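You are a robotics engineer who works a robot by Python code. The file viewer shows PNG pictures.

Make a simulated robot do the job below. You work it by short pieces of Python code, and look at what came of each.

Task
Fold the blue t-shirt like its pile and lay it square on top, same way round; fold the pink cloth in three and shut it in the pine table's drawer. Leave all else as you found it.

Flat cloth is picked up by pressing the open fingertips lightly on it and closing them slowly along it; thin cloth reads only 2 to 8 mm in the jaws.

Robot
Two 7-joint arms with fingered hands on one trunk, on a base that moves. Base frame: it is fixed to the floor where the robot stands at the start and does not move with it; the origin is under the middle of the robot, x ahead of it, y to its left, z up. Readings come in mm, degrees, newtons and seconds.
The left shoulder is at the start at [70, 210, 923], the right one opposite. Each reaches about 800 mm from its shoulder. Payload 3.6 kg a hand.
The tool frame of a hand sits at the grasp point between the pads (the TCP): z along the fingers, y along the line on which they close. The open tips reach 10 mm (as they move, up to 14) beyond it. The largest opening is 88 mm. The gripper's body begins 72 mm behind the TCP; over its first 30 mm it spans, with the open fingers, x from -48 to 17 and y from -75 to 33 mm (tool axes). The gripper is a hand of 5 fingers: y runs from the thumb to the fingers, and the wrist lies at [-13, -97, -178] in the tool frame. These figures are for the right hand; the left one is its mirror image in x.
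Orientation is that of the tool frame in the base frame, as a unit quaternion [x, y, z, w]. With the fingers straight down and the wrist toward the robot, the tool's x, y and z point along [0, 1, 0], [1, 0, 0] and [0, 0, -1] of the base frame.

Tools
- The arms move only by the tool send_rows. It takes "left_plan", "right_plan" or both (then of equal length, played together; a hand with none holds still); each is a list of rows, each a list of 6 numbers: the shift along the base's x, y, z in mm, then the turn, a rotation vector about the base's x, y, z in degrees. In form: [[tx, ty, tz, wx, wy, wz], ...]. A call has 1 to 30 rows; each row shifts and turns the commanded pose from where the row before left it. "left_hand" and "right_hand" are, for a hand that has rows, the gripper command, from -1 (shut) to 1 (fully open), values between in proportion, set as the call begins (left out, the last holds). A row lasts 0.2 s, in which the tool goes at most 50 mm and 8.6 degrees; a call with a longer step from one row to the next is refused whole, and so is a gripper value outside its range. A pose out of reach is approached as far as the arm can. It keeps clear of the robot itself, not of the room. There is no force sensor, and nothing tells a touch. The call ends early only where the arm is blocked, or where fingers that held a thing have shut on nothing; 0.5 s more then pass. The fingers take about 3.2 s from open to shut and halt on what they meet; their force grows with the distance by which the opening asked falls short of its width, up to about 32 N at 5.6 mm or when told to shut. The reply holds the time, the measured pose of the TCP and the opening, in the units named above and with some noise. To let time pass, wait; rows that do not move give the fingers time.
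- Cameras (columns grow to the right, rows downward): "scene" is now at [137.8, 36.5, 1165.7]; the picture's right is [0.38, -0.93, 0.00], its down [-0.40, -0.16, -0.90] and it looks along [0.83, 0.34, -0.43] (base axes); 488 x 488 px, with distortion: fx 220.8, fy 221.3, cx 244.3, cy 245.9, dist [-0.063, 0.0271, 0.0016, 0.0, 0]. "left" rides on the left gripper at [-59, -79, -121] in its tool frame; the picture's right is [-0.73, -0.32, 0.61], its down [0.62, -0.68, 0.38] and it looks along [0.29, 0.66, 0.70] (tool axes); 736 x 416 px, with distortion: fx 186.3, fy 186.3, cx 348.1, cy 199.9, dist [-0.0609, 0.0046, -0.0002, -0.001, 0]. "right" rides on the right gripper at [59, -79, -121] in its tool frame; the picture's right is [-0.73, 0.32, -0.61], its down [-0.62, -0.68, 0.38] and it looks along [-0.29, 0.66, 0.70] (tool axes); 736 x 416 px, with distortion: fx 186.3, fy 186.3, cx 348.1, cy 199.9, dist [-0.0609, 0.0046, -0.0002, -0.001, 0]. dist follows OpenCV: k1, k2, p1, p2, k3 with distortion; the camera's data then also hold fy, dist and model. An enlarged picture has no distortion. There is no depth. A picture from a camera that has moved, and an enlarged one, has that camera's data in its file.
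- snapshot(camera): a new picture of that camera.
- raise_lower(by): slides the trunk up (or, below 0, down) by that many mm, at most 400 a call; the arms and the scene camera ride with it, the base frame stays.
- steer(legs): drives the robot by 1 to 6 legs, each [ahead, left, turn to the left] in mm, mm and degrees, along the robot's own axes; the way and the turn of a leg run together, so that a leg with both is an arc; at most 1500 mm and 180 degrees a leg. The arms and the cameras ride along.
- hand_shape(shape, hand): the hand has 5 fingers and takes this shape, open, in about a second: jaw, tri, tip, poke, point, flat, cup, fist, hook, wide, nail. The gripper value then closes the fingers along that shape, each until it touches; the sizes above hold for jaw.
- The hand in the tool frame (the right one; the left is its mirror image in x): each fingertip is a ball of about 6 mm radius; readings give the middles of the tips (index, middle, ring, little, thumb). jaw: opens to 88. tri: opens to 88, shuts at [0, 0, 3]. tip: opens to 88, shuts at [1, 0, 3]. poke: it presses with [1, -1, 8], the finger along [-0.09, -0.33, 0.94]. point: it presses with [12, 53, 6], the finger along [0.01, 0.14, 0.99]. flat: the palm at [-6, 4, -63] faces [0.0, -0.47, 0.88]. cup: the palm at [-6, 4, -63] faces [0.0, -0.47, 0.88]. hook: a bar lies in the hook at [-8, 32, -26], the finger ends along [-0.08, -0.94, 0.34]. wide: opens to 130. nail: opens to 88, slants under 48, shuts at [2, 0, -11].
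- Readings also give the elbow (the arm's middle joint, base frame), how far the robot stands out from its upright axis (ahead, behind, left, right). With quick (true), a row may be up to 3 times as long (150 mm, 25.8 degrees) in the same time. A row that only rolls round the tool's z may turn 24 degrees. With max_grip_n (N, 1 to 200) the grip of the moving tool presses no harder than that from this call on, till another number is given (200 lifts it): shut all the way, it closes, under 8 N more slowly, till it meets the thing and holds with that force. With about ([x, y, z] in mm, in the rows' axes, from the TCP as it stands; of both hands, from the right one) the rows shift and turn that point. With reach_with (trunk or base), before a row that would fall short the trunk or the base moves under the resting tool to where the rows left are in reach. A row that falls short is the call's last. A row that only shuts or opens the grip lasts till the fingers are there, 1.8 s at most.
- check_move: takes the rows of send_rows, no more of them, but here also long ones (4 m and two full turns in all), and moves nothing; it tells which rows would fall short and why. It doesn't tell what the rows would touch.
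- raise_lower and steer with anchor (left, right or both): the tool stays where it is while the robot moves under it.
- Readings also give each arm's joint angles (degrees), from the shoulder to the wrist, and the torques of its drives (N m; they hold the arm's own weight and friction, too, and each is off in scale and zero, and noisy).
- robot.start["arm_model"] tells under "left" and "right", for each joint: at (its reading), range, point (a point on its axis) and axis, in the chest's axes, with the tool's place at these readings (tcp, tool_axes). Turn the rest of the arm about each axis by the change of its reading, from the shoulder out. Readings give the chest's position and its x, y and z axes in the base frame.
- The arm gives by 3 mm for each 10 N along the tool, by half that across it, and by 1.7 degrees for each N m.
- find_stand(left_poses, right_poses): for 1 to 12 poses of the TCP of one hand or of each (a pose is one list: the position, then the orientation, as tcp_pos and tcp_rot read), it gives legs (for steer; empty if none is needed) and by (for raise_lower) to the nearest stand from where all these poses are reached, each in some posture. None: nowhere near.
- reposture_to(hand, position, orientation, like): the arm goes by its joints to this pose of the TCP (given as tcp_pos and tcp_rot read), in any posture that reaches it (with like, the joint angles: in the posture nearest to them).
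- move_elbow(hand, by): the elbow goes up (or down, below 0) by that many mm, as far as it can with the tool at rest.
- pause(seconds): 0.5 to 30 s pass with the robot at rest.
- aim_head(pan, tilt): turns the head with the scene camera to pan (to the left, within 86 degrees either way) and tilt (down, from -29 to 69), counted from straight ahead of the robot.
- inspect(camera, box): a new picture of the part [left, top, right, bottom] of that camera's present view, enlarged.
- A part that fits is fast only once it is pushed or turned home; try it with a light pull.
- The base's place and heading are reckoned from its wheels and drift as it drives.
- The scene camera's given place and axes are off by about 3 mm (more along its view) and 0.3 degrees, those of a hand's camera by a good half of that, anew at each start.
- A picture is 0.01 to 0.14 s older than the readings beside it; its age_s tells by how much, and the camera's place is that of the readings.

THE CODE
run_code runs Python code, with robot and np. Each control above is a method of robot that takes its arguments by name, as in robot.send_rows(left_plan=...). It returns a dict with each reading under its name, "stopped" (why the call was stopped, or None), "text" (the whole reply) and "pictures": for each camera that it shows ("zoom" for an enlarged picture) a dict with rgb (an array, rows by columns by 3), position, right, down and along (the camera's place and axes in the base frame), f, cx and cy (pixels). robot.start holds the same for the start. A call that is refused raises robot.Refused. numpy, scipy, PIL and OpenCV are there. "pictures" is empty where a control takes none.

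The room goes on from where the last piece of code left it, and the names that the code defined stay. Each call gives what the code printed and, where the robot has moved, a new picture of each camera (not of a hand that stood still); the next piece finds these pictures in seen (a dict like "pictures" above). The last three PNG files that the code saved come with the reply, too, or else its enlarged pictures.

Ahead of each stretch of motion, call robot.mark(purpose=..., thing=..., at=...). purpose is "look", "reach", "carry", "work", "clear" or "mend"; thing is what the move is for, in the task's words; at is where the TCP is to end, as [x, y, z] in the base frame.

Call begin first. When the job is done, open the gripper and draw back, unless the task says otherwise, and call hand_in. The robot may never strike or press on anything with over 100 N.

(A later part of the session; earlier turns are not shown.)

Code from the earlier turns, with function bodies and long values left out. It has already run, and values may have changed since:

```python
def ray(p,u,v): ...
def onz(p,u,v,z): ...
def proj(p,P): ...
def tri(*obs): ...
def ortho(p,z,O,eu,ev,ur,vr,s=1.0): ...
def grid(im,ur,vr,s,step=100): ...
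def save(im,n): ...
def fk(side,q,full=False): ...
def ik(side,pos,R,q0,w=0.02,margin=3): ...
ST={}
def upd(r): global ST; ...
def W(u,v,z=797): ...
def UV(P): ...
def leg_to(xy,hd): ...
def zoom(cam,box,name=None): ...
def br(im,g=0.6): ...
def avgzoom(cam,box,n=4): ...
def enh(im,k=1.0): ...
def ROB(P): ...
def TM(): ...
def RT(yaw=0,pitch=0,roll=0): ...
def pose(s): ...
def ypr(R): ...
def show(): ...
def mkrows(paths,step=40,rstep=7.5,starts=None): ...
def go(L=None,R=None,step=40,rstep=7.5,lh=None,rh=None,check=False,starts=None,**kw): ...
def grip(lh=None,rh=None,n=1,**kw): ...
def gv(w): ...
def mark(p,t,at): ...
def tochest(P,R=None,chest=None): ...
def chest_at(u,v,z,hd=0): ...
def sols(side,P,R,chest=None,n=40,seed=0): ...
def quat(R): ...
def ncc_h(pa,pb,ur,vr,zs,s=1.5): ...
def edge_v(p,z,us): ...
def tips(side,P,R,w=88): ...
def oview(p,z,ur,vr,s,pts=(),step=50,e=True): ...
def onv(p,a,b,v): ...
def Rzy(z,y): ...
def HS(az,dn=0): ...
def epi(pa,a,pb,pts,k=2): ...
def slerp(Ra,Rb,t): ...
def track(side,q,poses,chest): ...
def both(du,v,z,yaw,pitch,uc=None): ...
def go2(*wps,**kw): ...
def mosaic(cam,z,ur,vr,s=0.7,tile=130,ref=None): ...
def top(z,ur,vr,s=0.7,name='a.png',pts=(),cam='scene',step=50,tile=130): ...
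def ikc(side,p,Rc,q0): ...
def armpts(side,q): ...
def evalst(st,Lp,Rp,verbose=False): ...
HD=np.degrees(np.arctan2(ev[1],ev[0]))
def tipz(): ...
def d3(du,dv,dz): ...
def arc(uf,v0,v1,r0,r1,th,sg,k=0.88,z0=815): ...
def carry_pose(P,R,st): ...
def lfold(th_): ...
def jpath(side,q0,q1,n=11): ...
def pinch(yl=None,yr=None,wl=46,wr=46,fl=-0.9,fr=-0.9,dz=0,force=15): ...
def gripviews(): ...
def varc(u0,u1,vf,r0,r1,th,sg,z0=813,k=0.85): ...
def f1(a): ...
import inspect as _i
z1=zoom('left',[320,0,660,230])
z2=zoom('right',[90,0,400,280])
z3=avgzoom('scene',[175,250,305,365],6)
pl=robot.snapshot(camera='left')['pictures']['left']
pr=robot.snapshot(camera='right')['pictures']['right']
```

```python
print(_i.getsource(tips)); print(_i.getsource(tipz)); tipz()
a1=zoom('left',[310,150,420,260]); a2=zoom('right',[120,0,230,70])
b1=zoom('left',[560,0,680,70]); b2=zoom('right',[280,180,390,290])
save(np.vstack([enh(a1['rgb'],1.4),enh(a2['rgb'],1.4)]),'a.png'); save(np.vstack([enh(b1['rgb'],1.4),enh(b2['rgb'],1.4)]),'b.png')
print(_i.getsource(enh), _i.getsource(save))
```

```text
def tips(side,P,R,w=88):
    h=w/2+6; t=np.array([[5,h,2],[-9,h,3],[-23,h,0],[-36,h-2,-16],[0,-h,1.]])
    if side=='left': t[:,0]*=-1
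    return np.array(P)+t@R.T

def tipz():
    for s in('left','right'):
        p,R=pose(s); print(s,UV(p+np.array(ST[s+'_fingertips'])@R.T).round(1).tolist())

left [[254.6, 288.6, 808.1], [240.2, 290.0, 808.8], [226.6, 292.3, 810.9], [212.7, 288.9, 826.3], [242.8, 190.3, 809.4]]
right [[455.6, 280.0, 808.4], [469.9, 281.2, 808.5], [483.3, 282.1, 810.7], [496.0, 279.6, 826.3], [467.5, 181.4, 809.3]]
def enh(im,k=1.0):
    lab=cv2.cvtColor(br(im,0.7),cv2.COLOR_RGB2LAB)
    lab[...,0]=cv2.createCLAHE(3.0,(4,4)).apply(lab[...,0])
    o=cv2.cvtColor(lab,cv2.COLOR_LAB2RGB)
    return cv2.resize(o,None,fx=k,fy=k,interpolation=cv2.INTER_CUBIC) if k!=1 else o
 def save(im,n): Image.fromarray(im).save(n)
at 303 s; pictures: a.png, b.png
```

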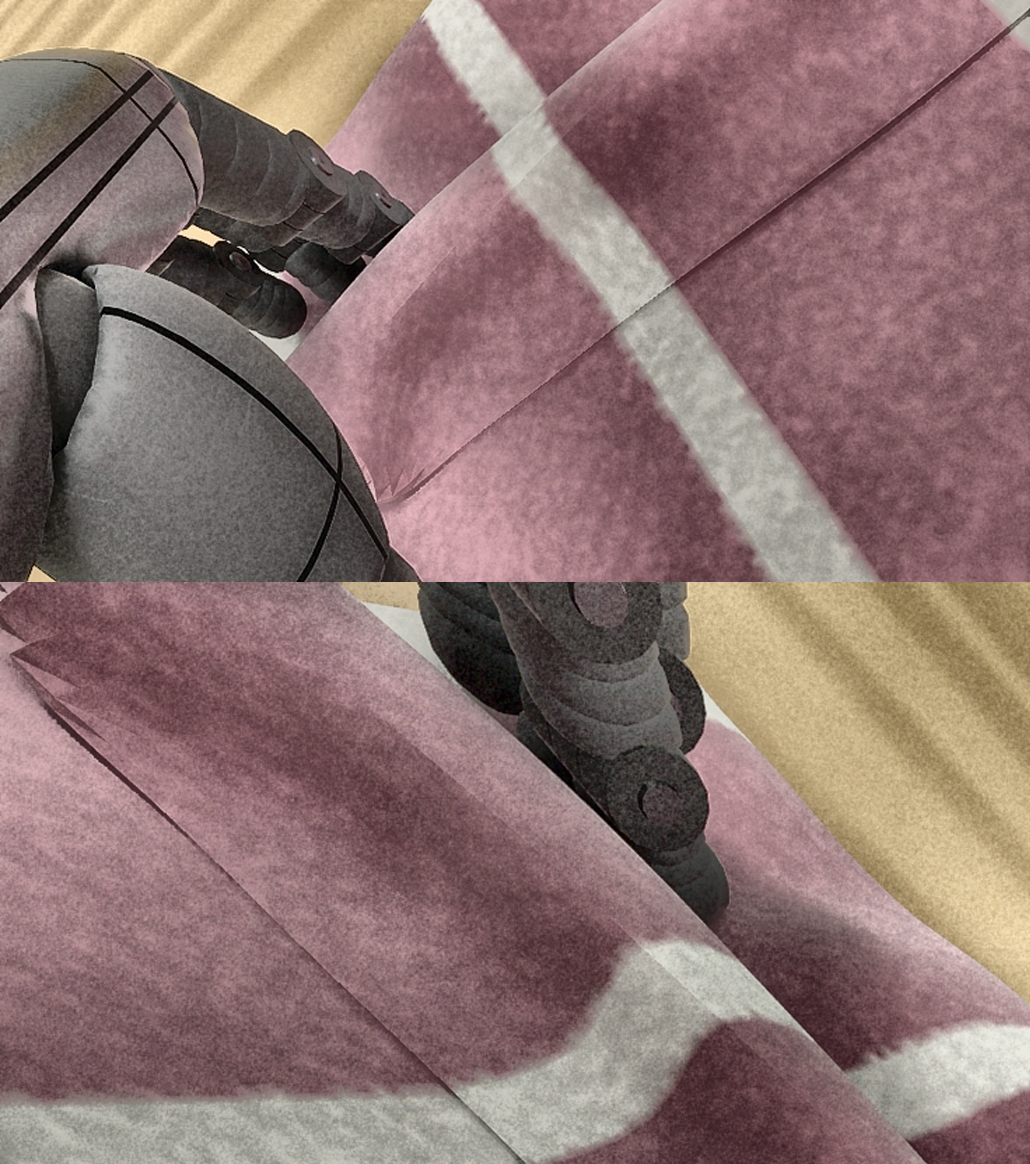

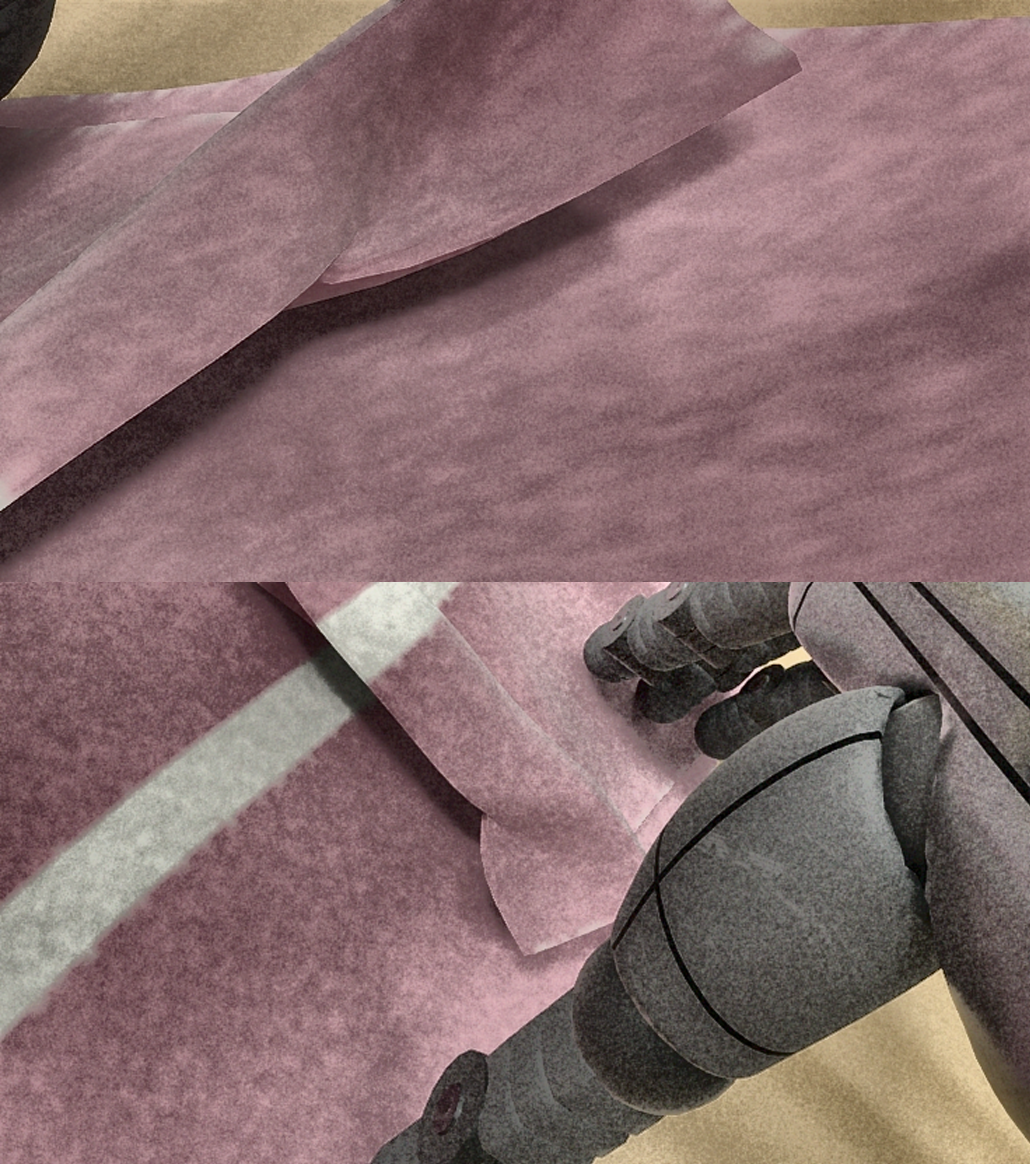

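```python
def T2(p,x,y,q,x2,y2,k=1.4):
    X,e=tri((p,x/k,y/k),(q,x2/k,(y2-582)/k)); return UV(X),e
print('edge s2',T2(a1,620,325,a2,455,1088),T2(a1,672,287,a2,525,1163))
print('crest s2',T2(a1,497,148,a2,680,942),T2(a1,515,190,a2,640,950))
print('left corner',T2(a1,385,505,a2,12,657))
print('right corner',T2(b1,800,68,b2,527,955),'junction',T2(b1,322,282,b2,483,815))
c1=zoom('left',[315,215,375,275]); c2=zoom('right',[120,0,190,40])
save(np.vstack([enh(c1['rgb'],1.4),enh(c2['rgb'],1.4)]),'a.png')
c3=avgzoom('scene',[180,255,240,350],8); save(enh(c3['rgb'],1.8),'b.png')
```

```text
edge s2 (array([275.6, 243.8, 799.9]), [0.1, 0.1]) (array([285.8, 242.3, 800.3]), [0.2, 0.2])
crest s2 (array([280.8, 266.8, 822.4]), [2.1, 2.1]) (array([278.2, 263.5, 818.1]), [0.6, 0.6])
left corner (array([222.5, 247.8, 799.5]), [0.2, 0.2])
right corner (array([464.7, 215.6, 813. ]), [0.5, 0.5]) junction (array([447.6, 228.7, 813.5]), [0.5, 0.5])
at 308 s; pictures: a.png, b.png
```

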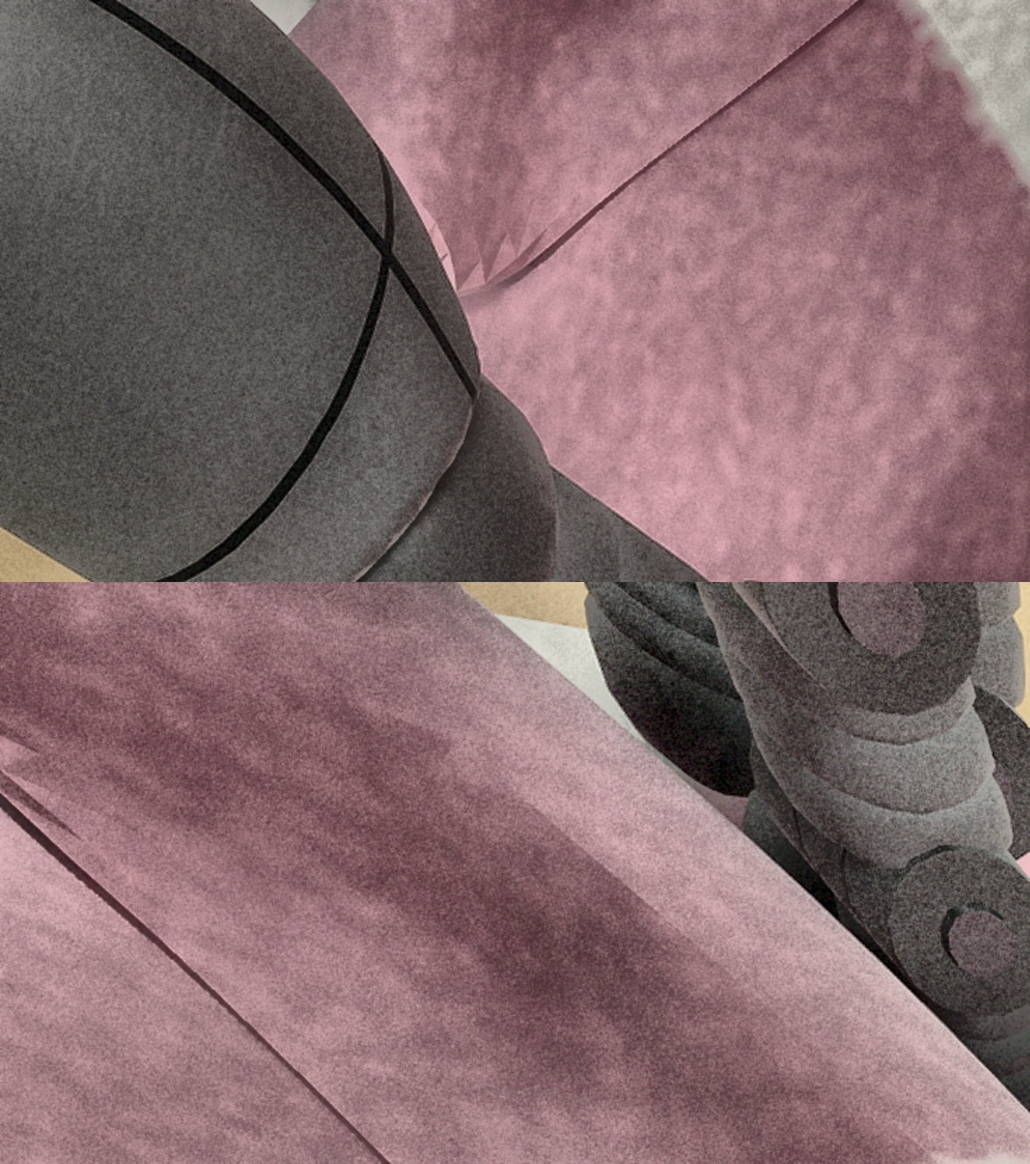

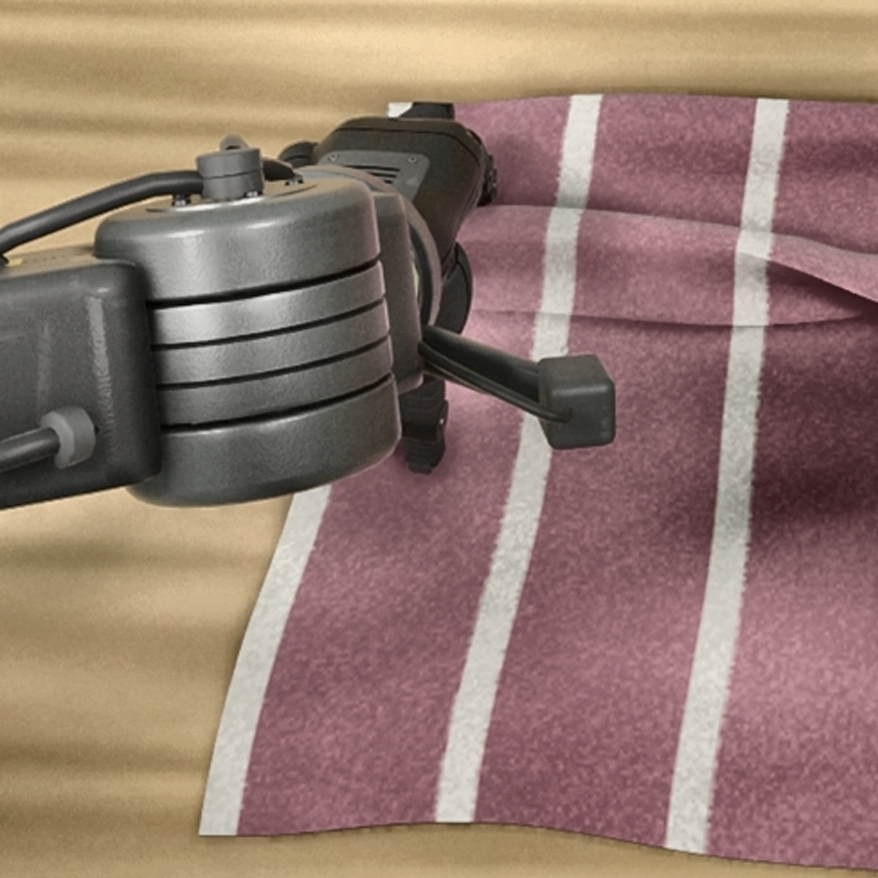

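```python
def rollpath(yaw=-5,pit=(0,0,0)):
    Lp=[];Rp=[]
    for (v,z),p in zip([(325,812),(300,870),(250,925),(190,945),(140,915),(105,865),(85,822)],np.interp(range(7),[0,3,6],pit)):
        du=(v-325)*0.09
        Lp.append((W(246+du,v+4,z),RT(yaw-2,p))); Rp.append((W(464+du,v-12,z),RT(yaw+2,p)))
    return Lp,Rp
Lp,Rp=rollpath()
for v in(-340,-360,-380,-400):
    for cz in(1150,1200,1233,1280):
        print(v,cz,evalst((345,v,cz,0),Lp,Rp))
```

```text
-340 1150 (np.float64(0.1), np.float64(0.9), 106, 171)
-340 1200 (np.float64(0.2), np.float64(0.92), 106, 171)
-340 1233 (np.float64(0.2), np.float64(0.92), 106, 173)
-340 1280 (np.float64(0.1), np.float64(0.9), 106, 169)
-360 1150 (np.float64(0.1), np.float64(0.88), 106, 191)
-360 1200 (np.float64(0.1), np.float64(0.89), 106, 191)
-360 1233 (np.float64(0.1), np.float64(0.89), 106, 189)
-360 1280 (np.float64(6.3), np.float64(0.87), 106, 181)
-380 1150 (np.float64(0.1), np.float64(0.86), 106, 208)
-380 1200 (np.float64(0.1), np.float64(0.87), 106, 205)
-380 1233 (np.float64(3.4), np.float64(0.86), 106, 201)
-380 1280 (np.float64(22.6), np.float64(0.87), 106, 190)
-400 1150 (np.float64(0.1), np.float64(0.85), 106, 217)
-400 1200 (np.float64(8.8), np.float64(0.86), 106, 208)
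-400 1233 (np.float64(20.1), np.float64(0.86), 106, 201)
-400 1280 (np.float64(39.1), np.float64(0.87), 106, 191)
at 308 s; pictures: none, as the robot has not moved
```

```python
mark('reach','pink cloth',W(248,312,865))
r=go(L=[(W(246,240,845),RT(-4,0)),(W(248,312,865),RT(-7,-2))],R=[(W(464,231,845),RT(4,0)),(W(464,298,865),RT(-3,-2))],step=25,lh=gv(34),rh=gv(34))
r=upd(robot.steer(legs=[leg_to(W(345,-345,0),HD-0.7)],anchor='both'))
show(); tipz(); print(ST['left_fingertips'])
top(805,(100,620),(-20,420),0.55)
```

```text
left uvz [246.6 315.6 863.3] ypr [-7.1 -2.3 -0.1] w 34.3 q [63.2, 23.1, -78.6, 66.8, 42.1, -54.4, 46.9] elb [  44.2    0.  1105. ]
right uvz [463.6 301.6 862.8] ypr [-3.  -2.5  0.1] w 34.0 q [60.7, 23.6, -75.6, 70.8, 35.7, -61.1, 56.7] elb [ 655.6  -15.1 1095. ]
robot uv [ 342.8 -336.7 1231.5] hd -1.1 t 313.1
left [[253.2, 337.6, 858.9], [240.9, 339.1, 858.9], [226.7, 342.2, 861.4], [215.2, 346.0, 871.9], [243.6, 293.1, 862.7]]
right [[459.7, 324.3, 859.2], [473.5, 324.1, 859.4], [487.6, 324.5, 860.3], [499.8, 324.3, 871.8], [462.7, 278.2, 861.4]]
[[-3.9, 22.8, 3.5], [8.5, 22.7, 3.5], [23.0, 24.0, 0.9], [34.9, 25.9, -9.7], [0.1, -22.7, 1.5]]
at 313 s; pictures: scene, right, left, a.png
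```

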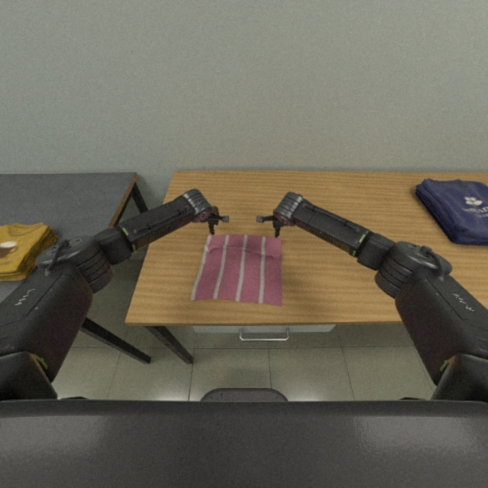

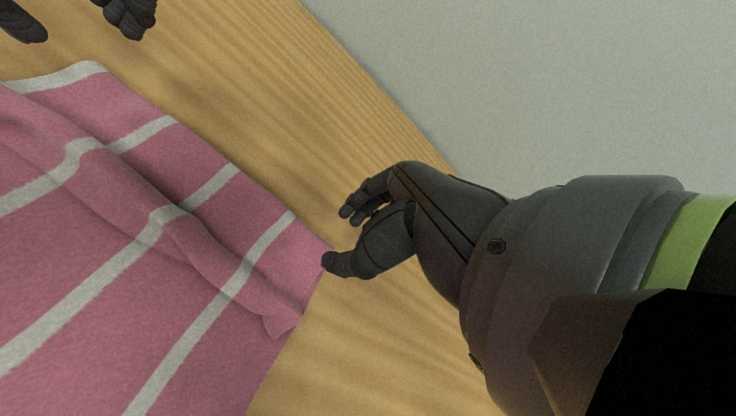

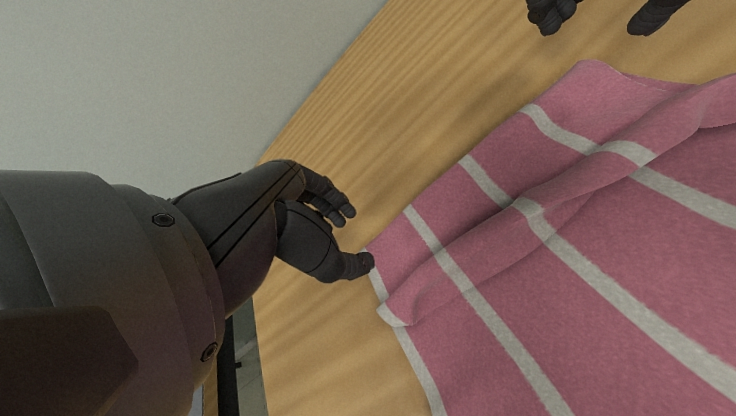

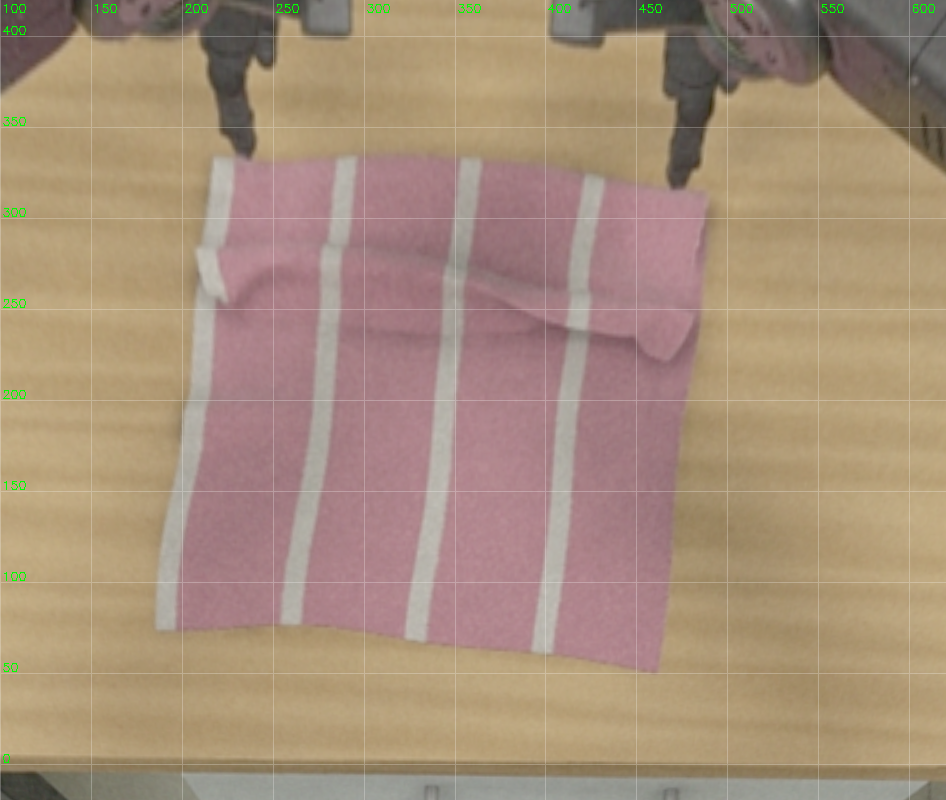

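```python
top(805,(180,520),(180,370),0.35,'a.png',cam='left',step=20)
top(805,(180,520),(180,370),0.35,'b.png',cam='right',step=20)
pl=robot.snapshot(camera='left')['pictures']['left']; pr=robot.snapshot(camera='right')['pictures']['right']
print(UV(pl['position']),UV(pr['position']))
```

```text
[295.4 234.8 986.9] [400.7 230.8 987.1]
at 313 s; pictures: a.png, b.png
```

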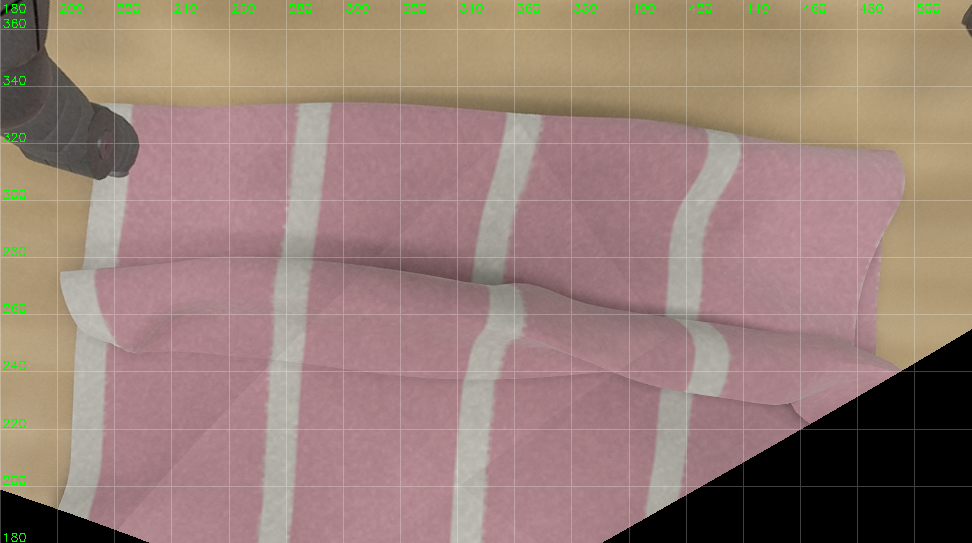

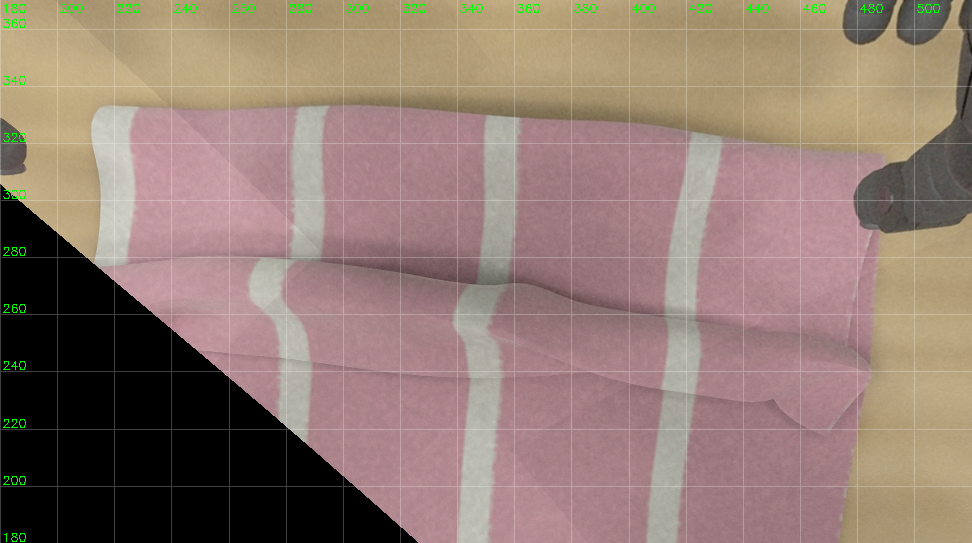

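```python
mark('reach','pink cloth',W(238,209,809))
r=go(L=[(W(239,222,850),RT(-6,2.3)),(W(238,209,826),RT(-6,2.3))],R=[(W(440,202,850),RT(-6,2.3)),(W(438,189.5,826),RT(-6,2.3))],step=30,lh=gv(38),rh=gv(38))
show(); tipz()
top(802,(100,620),(-20,420),0.55)
gripviews()
```

```text
left uvz [238.  208.6 826.1] ypr [-5.7  2.3  0. ] w 38.4 q [51.5, 36.4, -81.1, 96.3, 20.5, -60.2, 69.2] elb [ -22.   -54.2 1071. ]
right uvz [438.1 189.  826.5] ypr [-5.8  2.3  0. ] w 37.1 q [49.3, 31.0, -80.2, 97.9, 15.0, -72.4, 79.8] elb [ 691.   -60.3 1054. ]
robot uv [ 342.9 -336.7 1231.7] hd -1.1 t 314.7
left [[245.1, 233.8, 823.8], [231.6, 234.1, 824.1], [217.3, 235.9, 827.2], [204.9, 238.7, 837.4], [235.1, 183.3, 823.8]]
right [[435.8, 214.4, 824.7], [449.1, 213.2, 824.1], [463.5, 211.6, 826.0], [476.6, 211.9, 837.6], [435.3, 164.3, 822.5]]
at 315 s; pictures: scene, right, left, a.png, g.png
```

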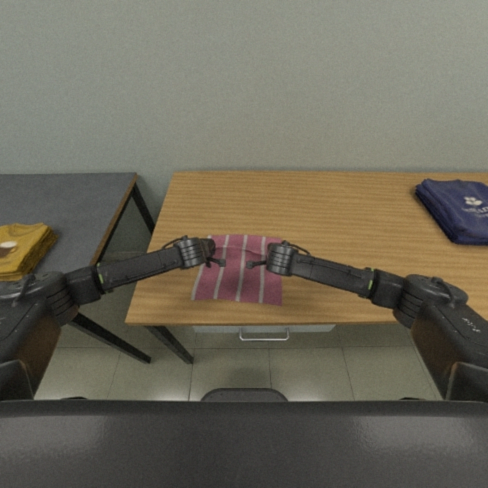

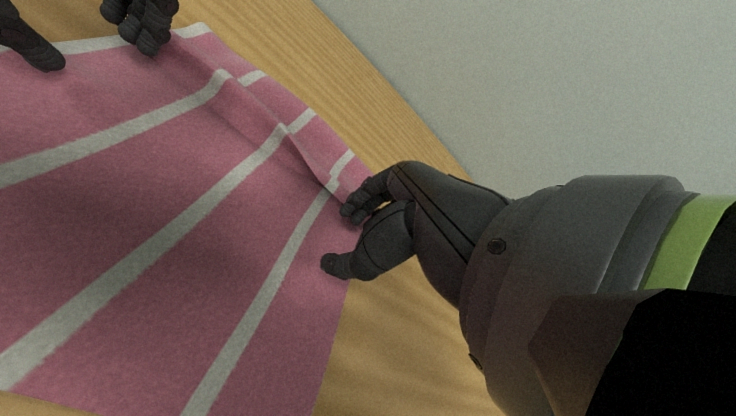

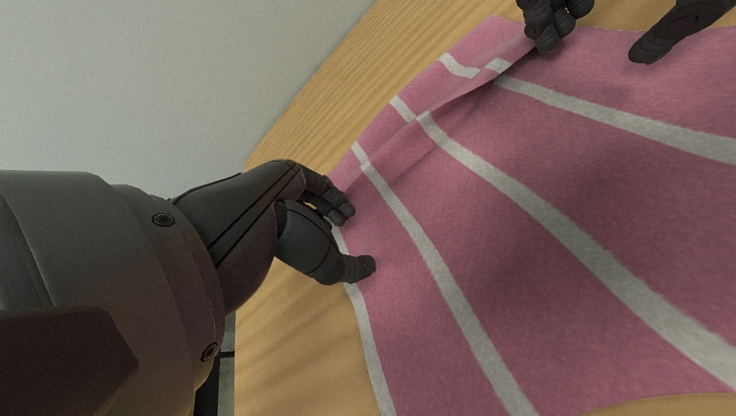

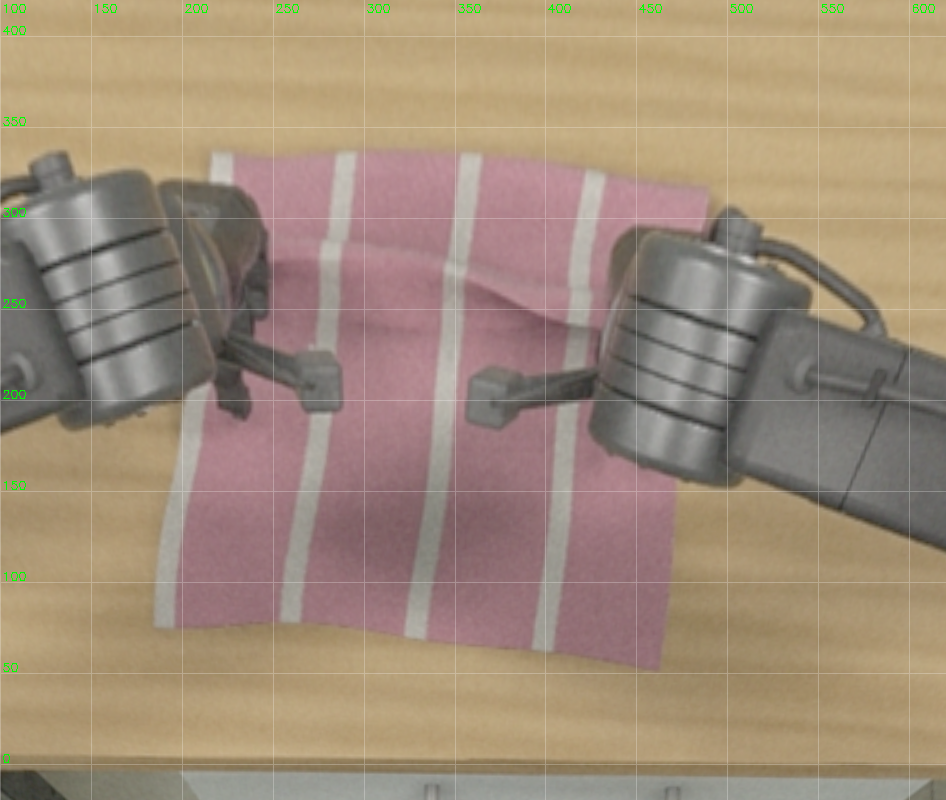

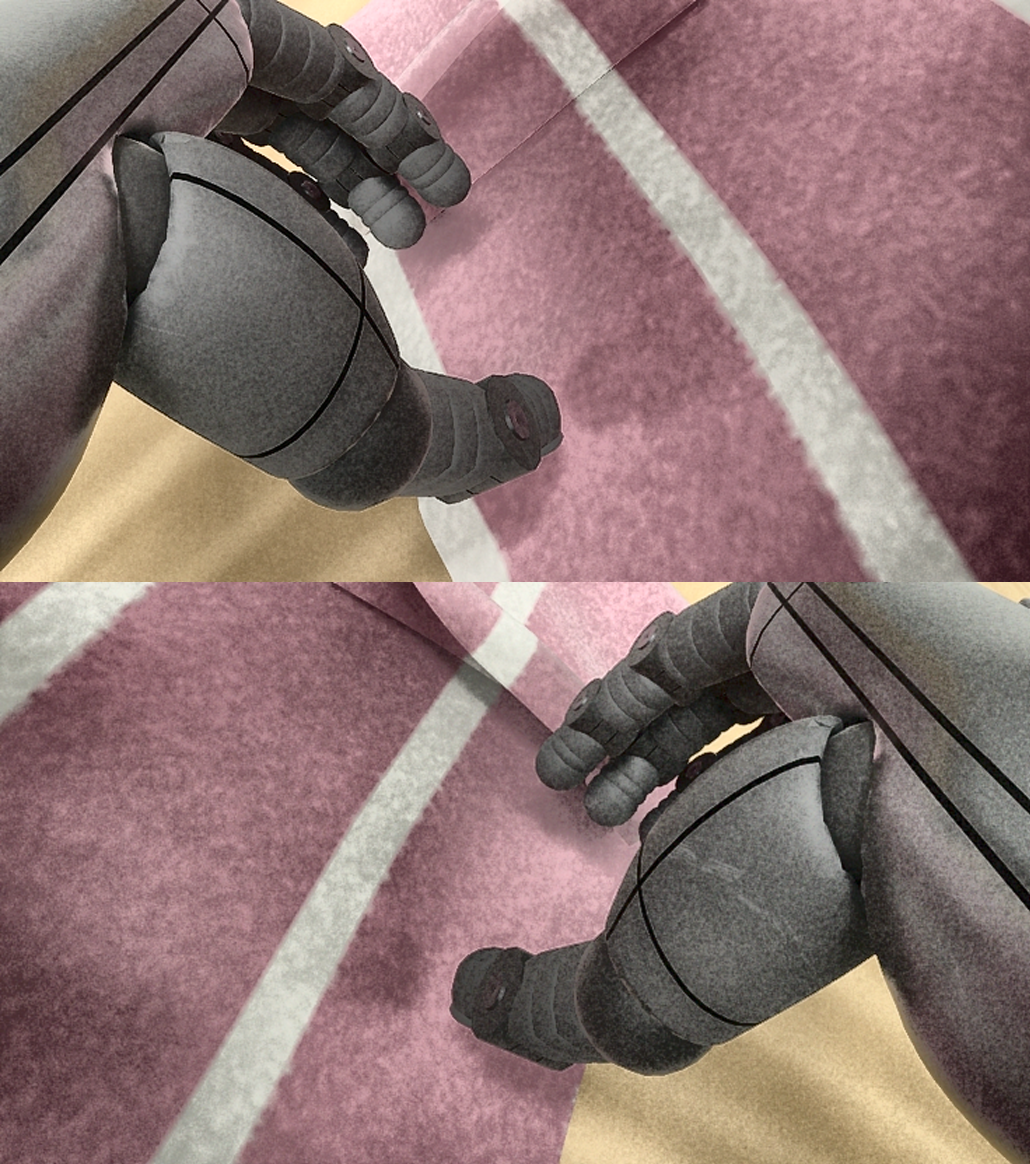

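```python
r=go(L=[(W(238,209,808.7),RT(-6,2.3))],R=[(W(438,189.5,808.7),RT(-6,2.3))],step=9)
show()
r=pinch(-6,-6,38,38,0,0,dz=0,force=15)
z1=zoom('left',[480,0,640,110]); z2=zoom('right',[40,0,200,110]); save(np.vstack([enh(z1['rgb'],1.3),enh(z2['rgb'],1.3)]),'a.png')
gripviews()
```

```text
left uvz [238.  207.8 811. ] ypr [-6.3  2.2 -0. ] w 38.4 q [50.2, 35.5, -81.3, 93.6, 19.5, -57.8, 68.8] elb [ -17.3  -56.  1065. ]
right uvz [437.3 188.8 811.1] ypr [-6.3  2.1  0.1] w 37.1 q [47.9, 29.8, -80.3, 94.9, 13.8, -70.7, 80.2] elb [ 685.   -62.3 1048. ]
robot uv [ 342.9 -336.7 1231.9] hd -1.1 t 315.7
left uvz [238.  208.3 810.2] ypr [-6.3  2.3  0. ] w 0.0 q [50.1, 35.4, -81.3, 93.5, 19.3, -57.8, 68.9] elb [ -17.3  -56.  1064. ]
right uvz [436.7 189.1 810.5] ypr [-6.2  2.3  0. ] w 0.0 q [47.9, 29.7, -80.4, 95.0, 13.5, -70.7, 80.4] elb [ 685.   -62.3 1047. ]
robot uv [ 342.9 -336.7 1231.6] hd -1.1 t 319.6
[[-4.3, 1.0, 2.3], [8.2, -1.6, 3.2], [23.2, -1.4, 1.3], [36.1, 0.2, -11.1], [0.4, -3.4, 1.1]] [[6.1, 1.3, 3.6], [-7.5, -1.5, 3.1], [-23.4, -1.1, -0.3], [-35.4, 0.1, -10.3], [-1.8, -1.5, 2.5]]
at 320 s; pictures: scene, right, left, a.png, g.png
```

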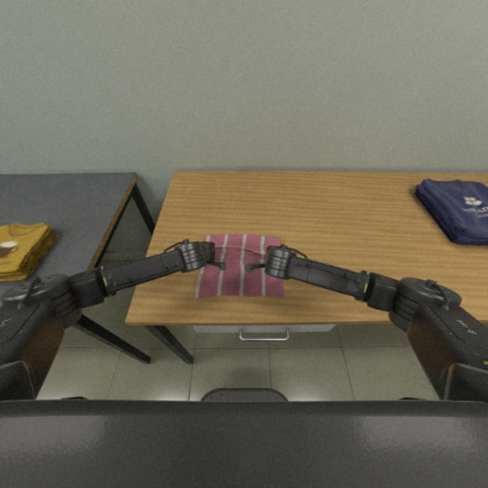

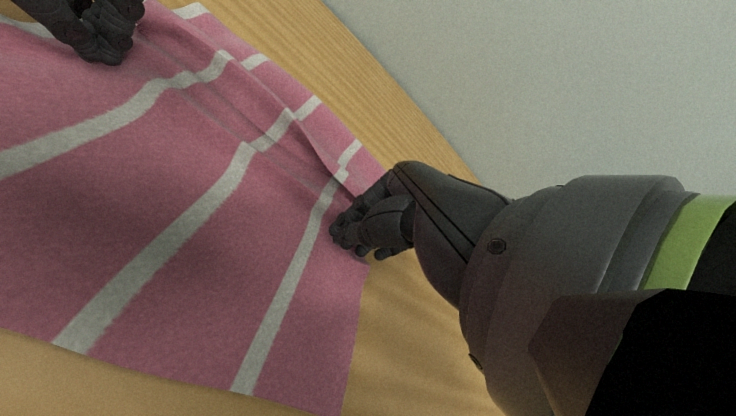

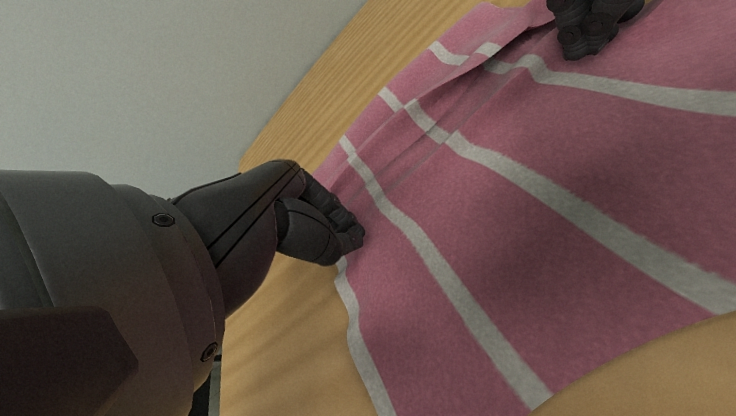

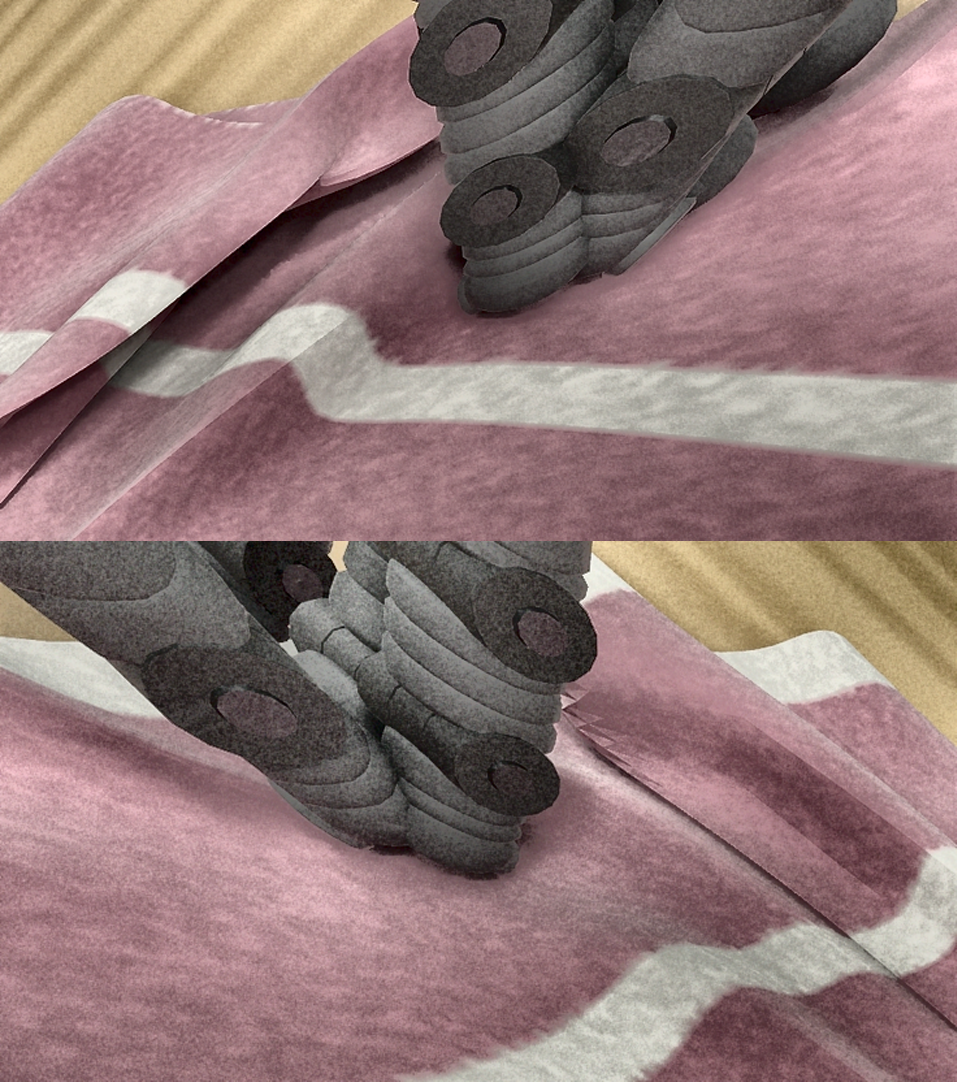

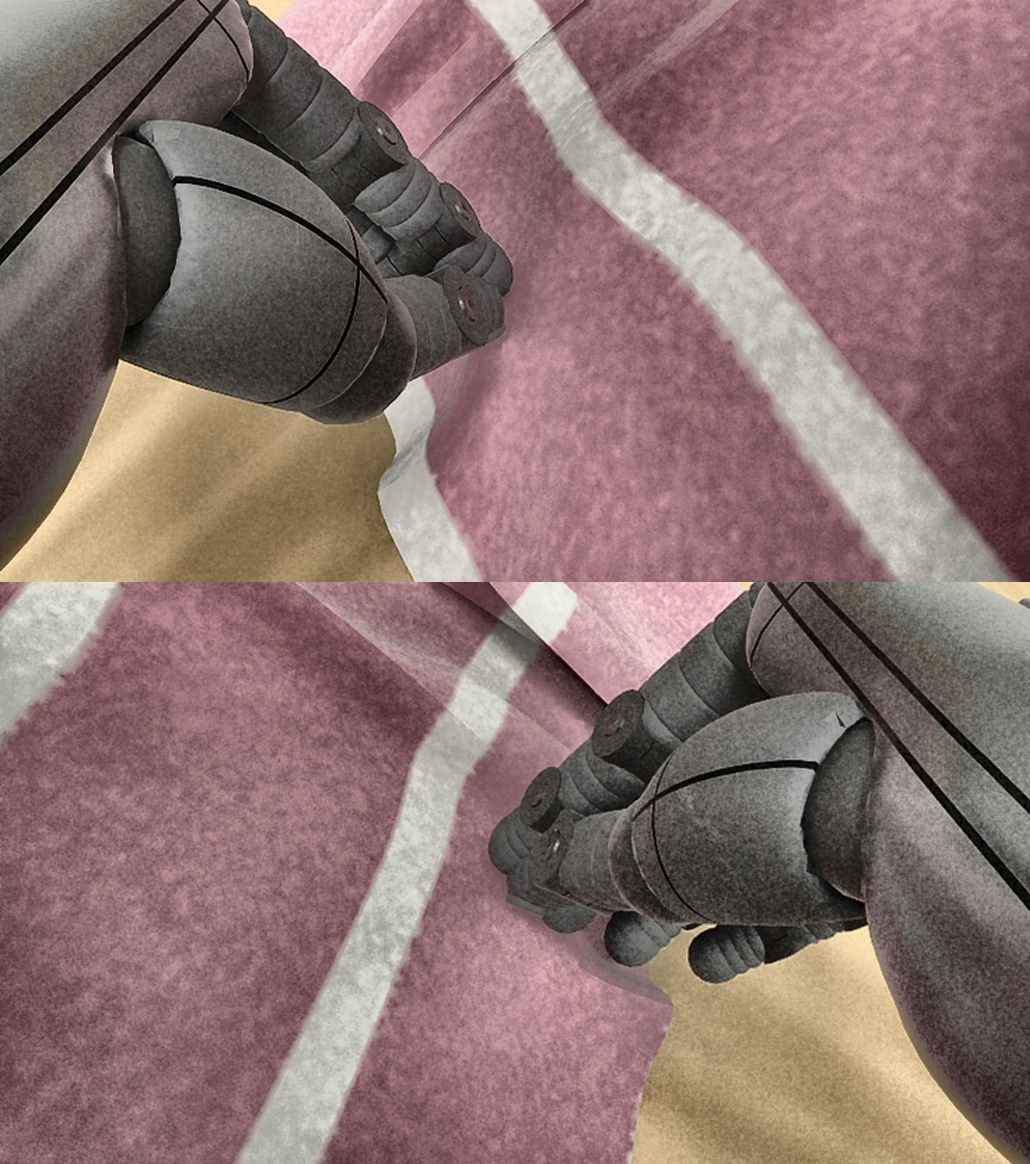

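```python
mark('work','pink cloth',W(238,209,1110))
r=go(L=[(W(238,209,826),RT(-6,2.3))],R=[(W(438,189.5,826),RT(-6,2.3))],step=6)
show()
z1=zoom('left',[480,0,640,110]); z2=zoom('right',[40,0,200,110]); save(np.vstack([enh(z1['rgb'],1.3),enh(z2['rgb'],1.3)]),'a.png')
top(802,(100,620),(-20,420),0.55,'b.png')
```

```text
left uvz [237.5 209.4 824.9] ypr [-6.1  2.2 -0. ] w 0.0 q [51.2, 36.4, -80.6, 95.9, 20.7, -59.7, 68.2] elb [ -22.   -54.2 1070. ]
right uvz [439.4 190.3 824.6] ypr [-5.9  2.3  0. ] w 0.0 q [48.8, 30.9, -79.6, 97.4, 14.8, -72.2, 79.3] elb [ 690.7  -61.3 1053. ]
robot uv [ 342.9 -336.7 1231.6] hd -1.1 t 320.8
at 322 s; pictures: scene, right, left, a.png, b.png
```

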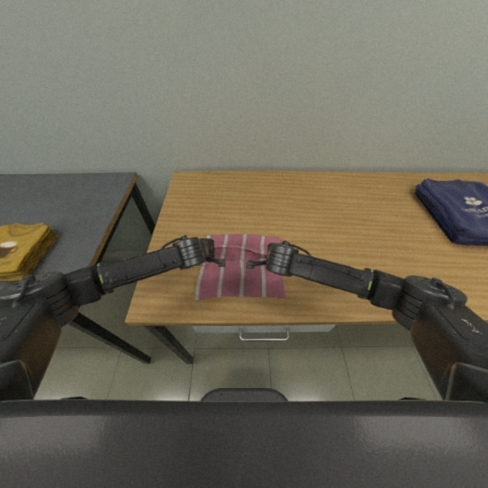

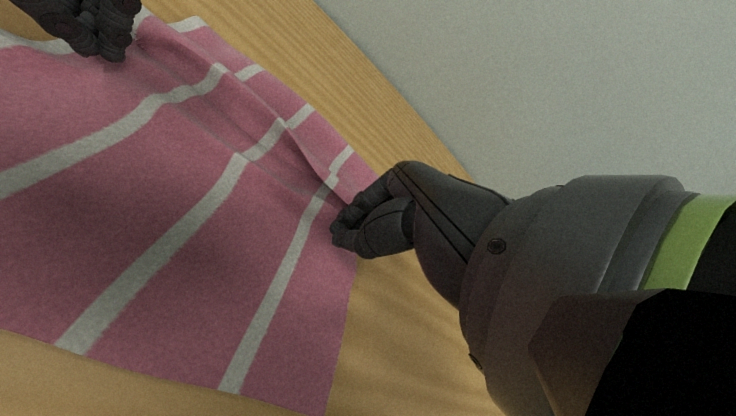

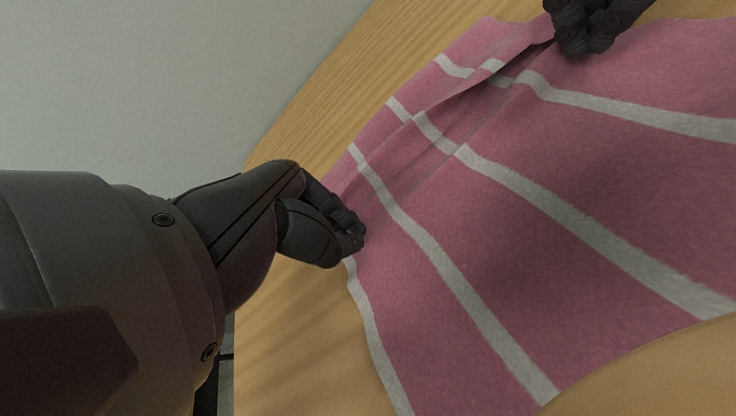

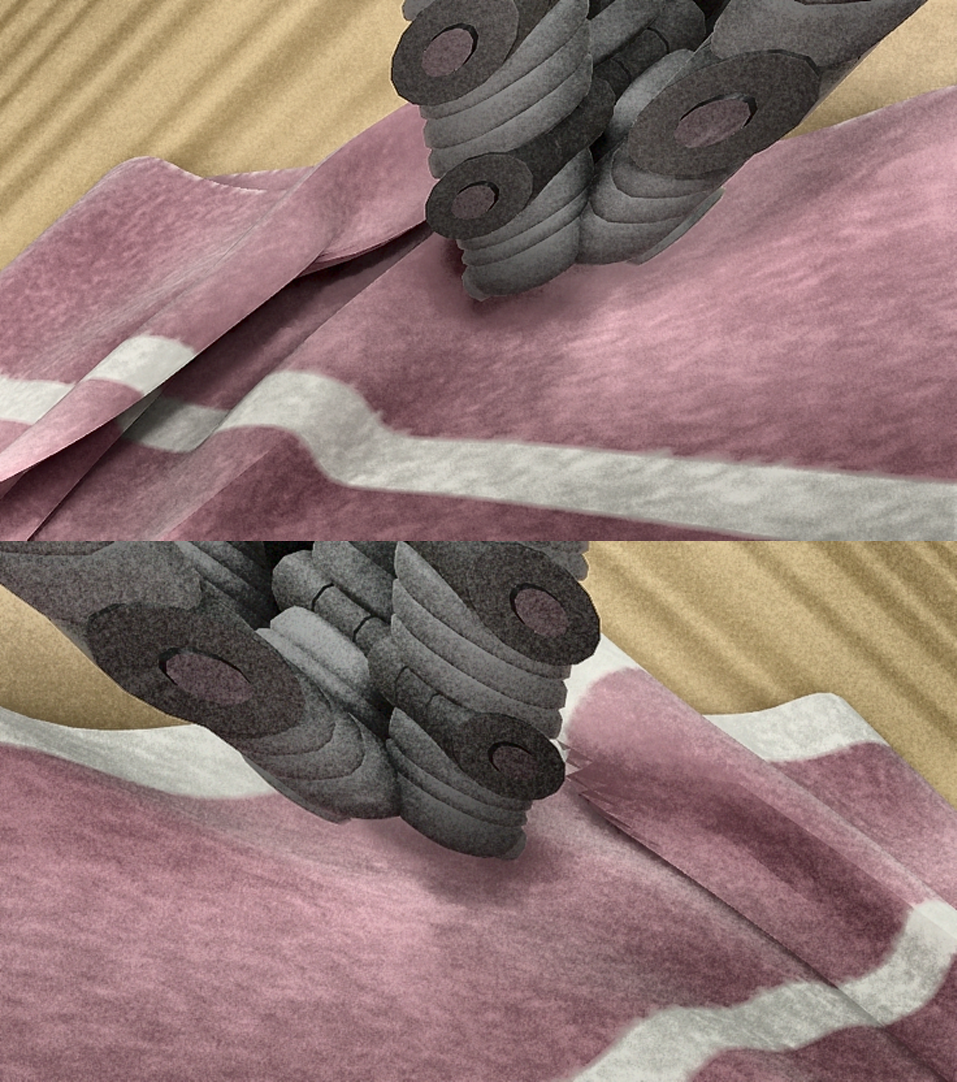

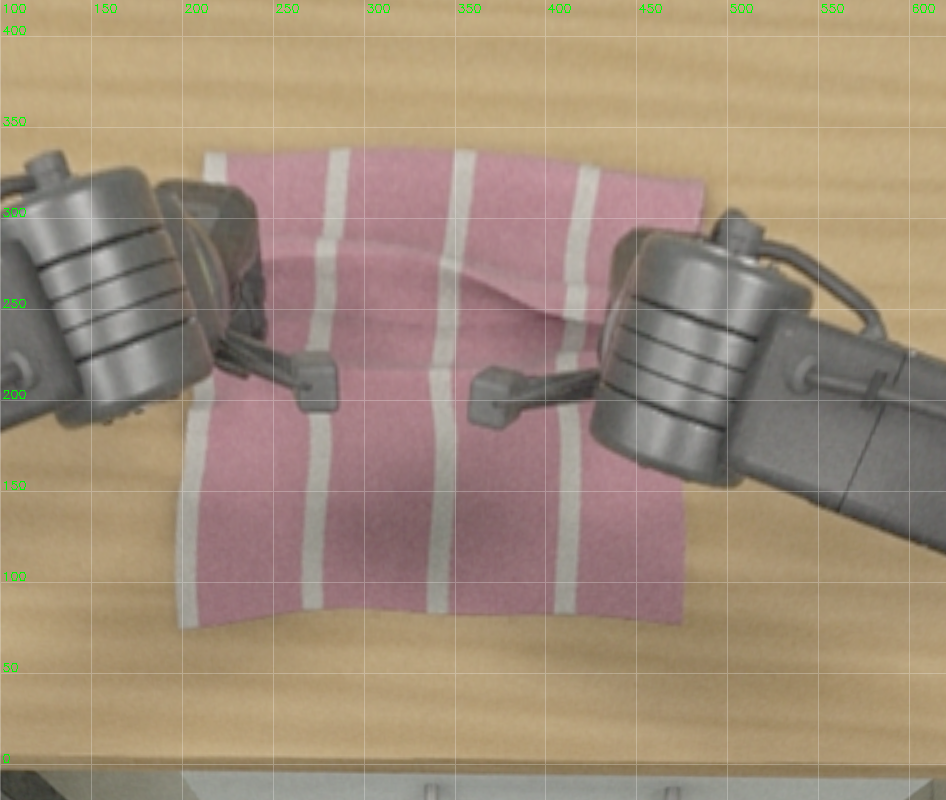

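```python
top(802,(170,510),(70,300),0.35,'a.png',cam='left',step=20)
top(802,(170,510),(70,300),0.35,'b.png',cam='right',step=20)
gripviews()
```

```text
at 322 s; pictures: a.png, b.png, g.png
```

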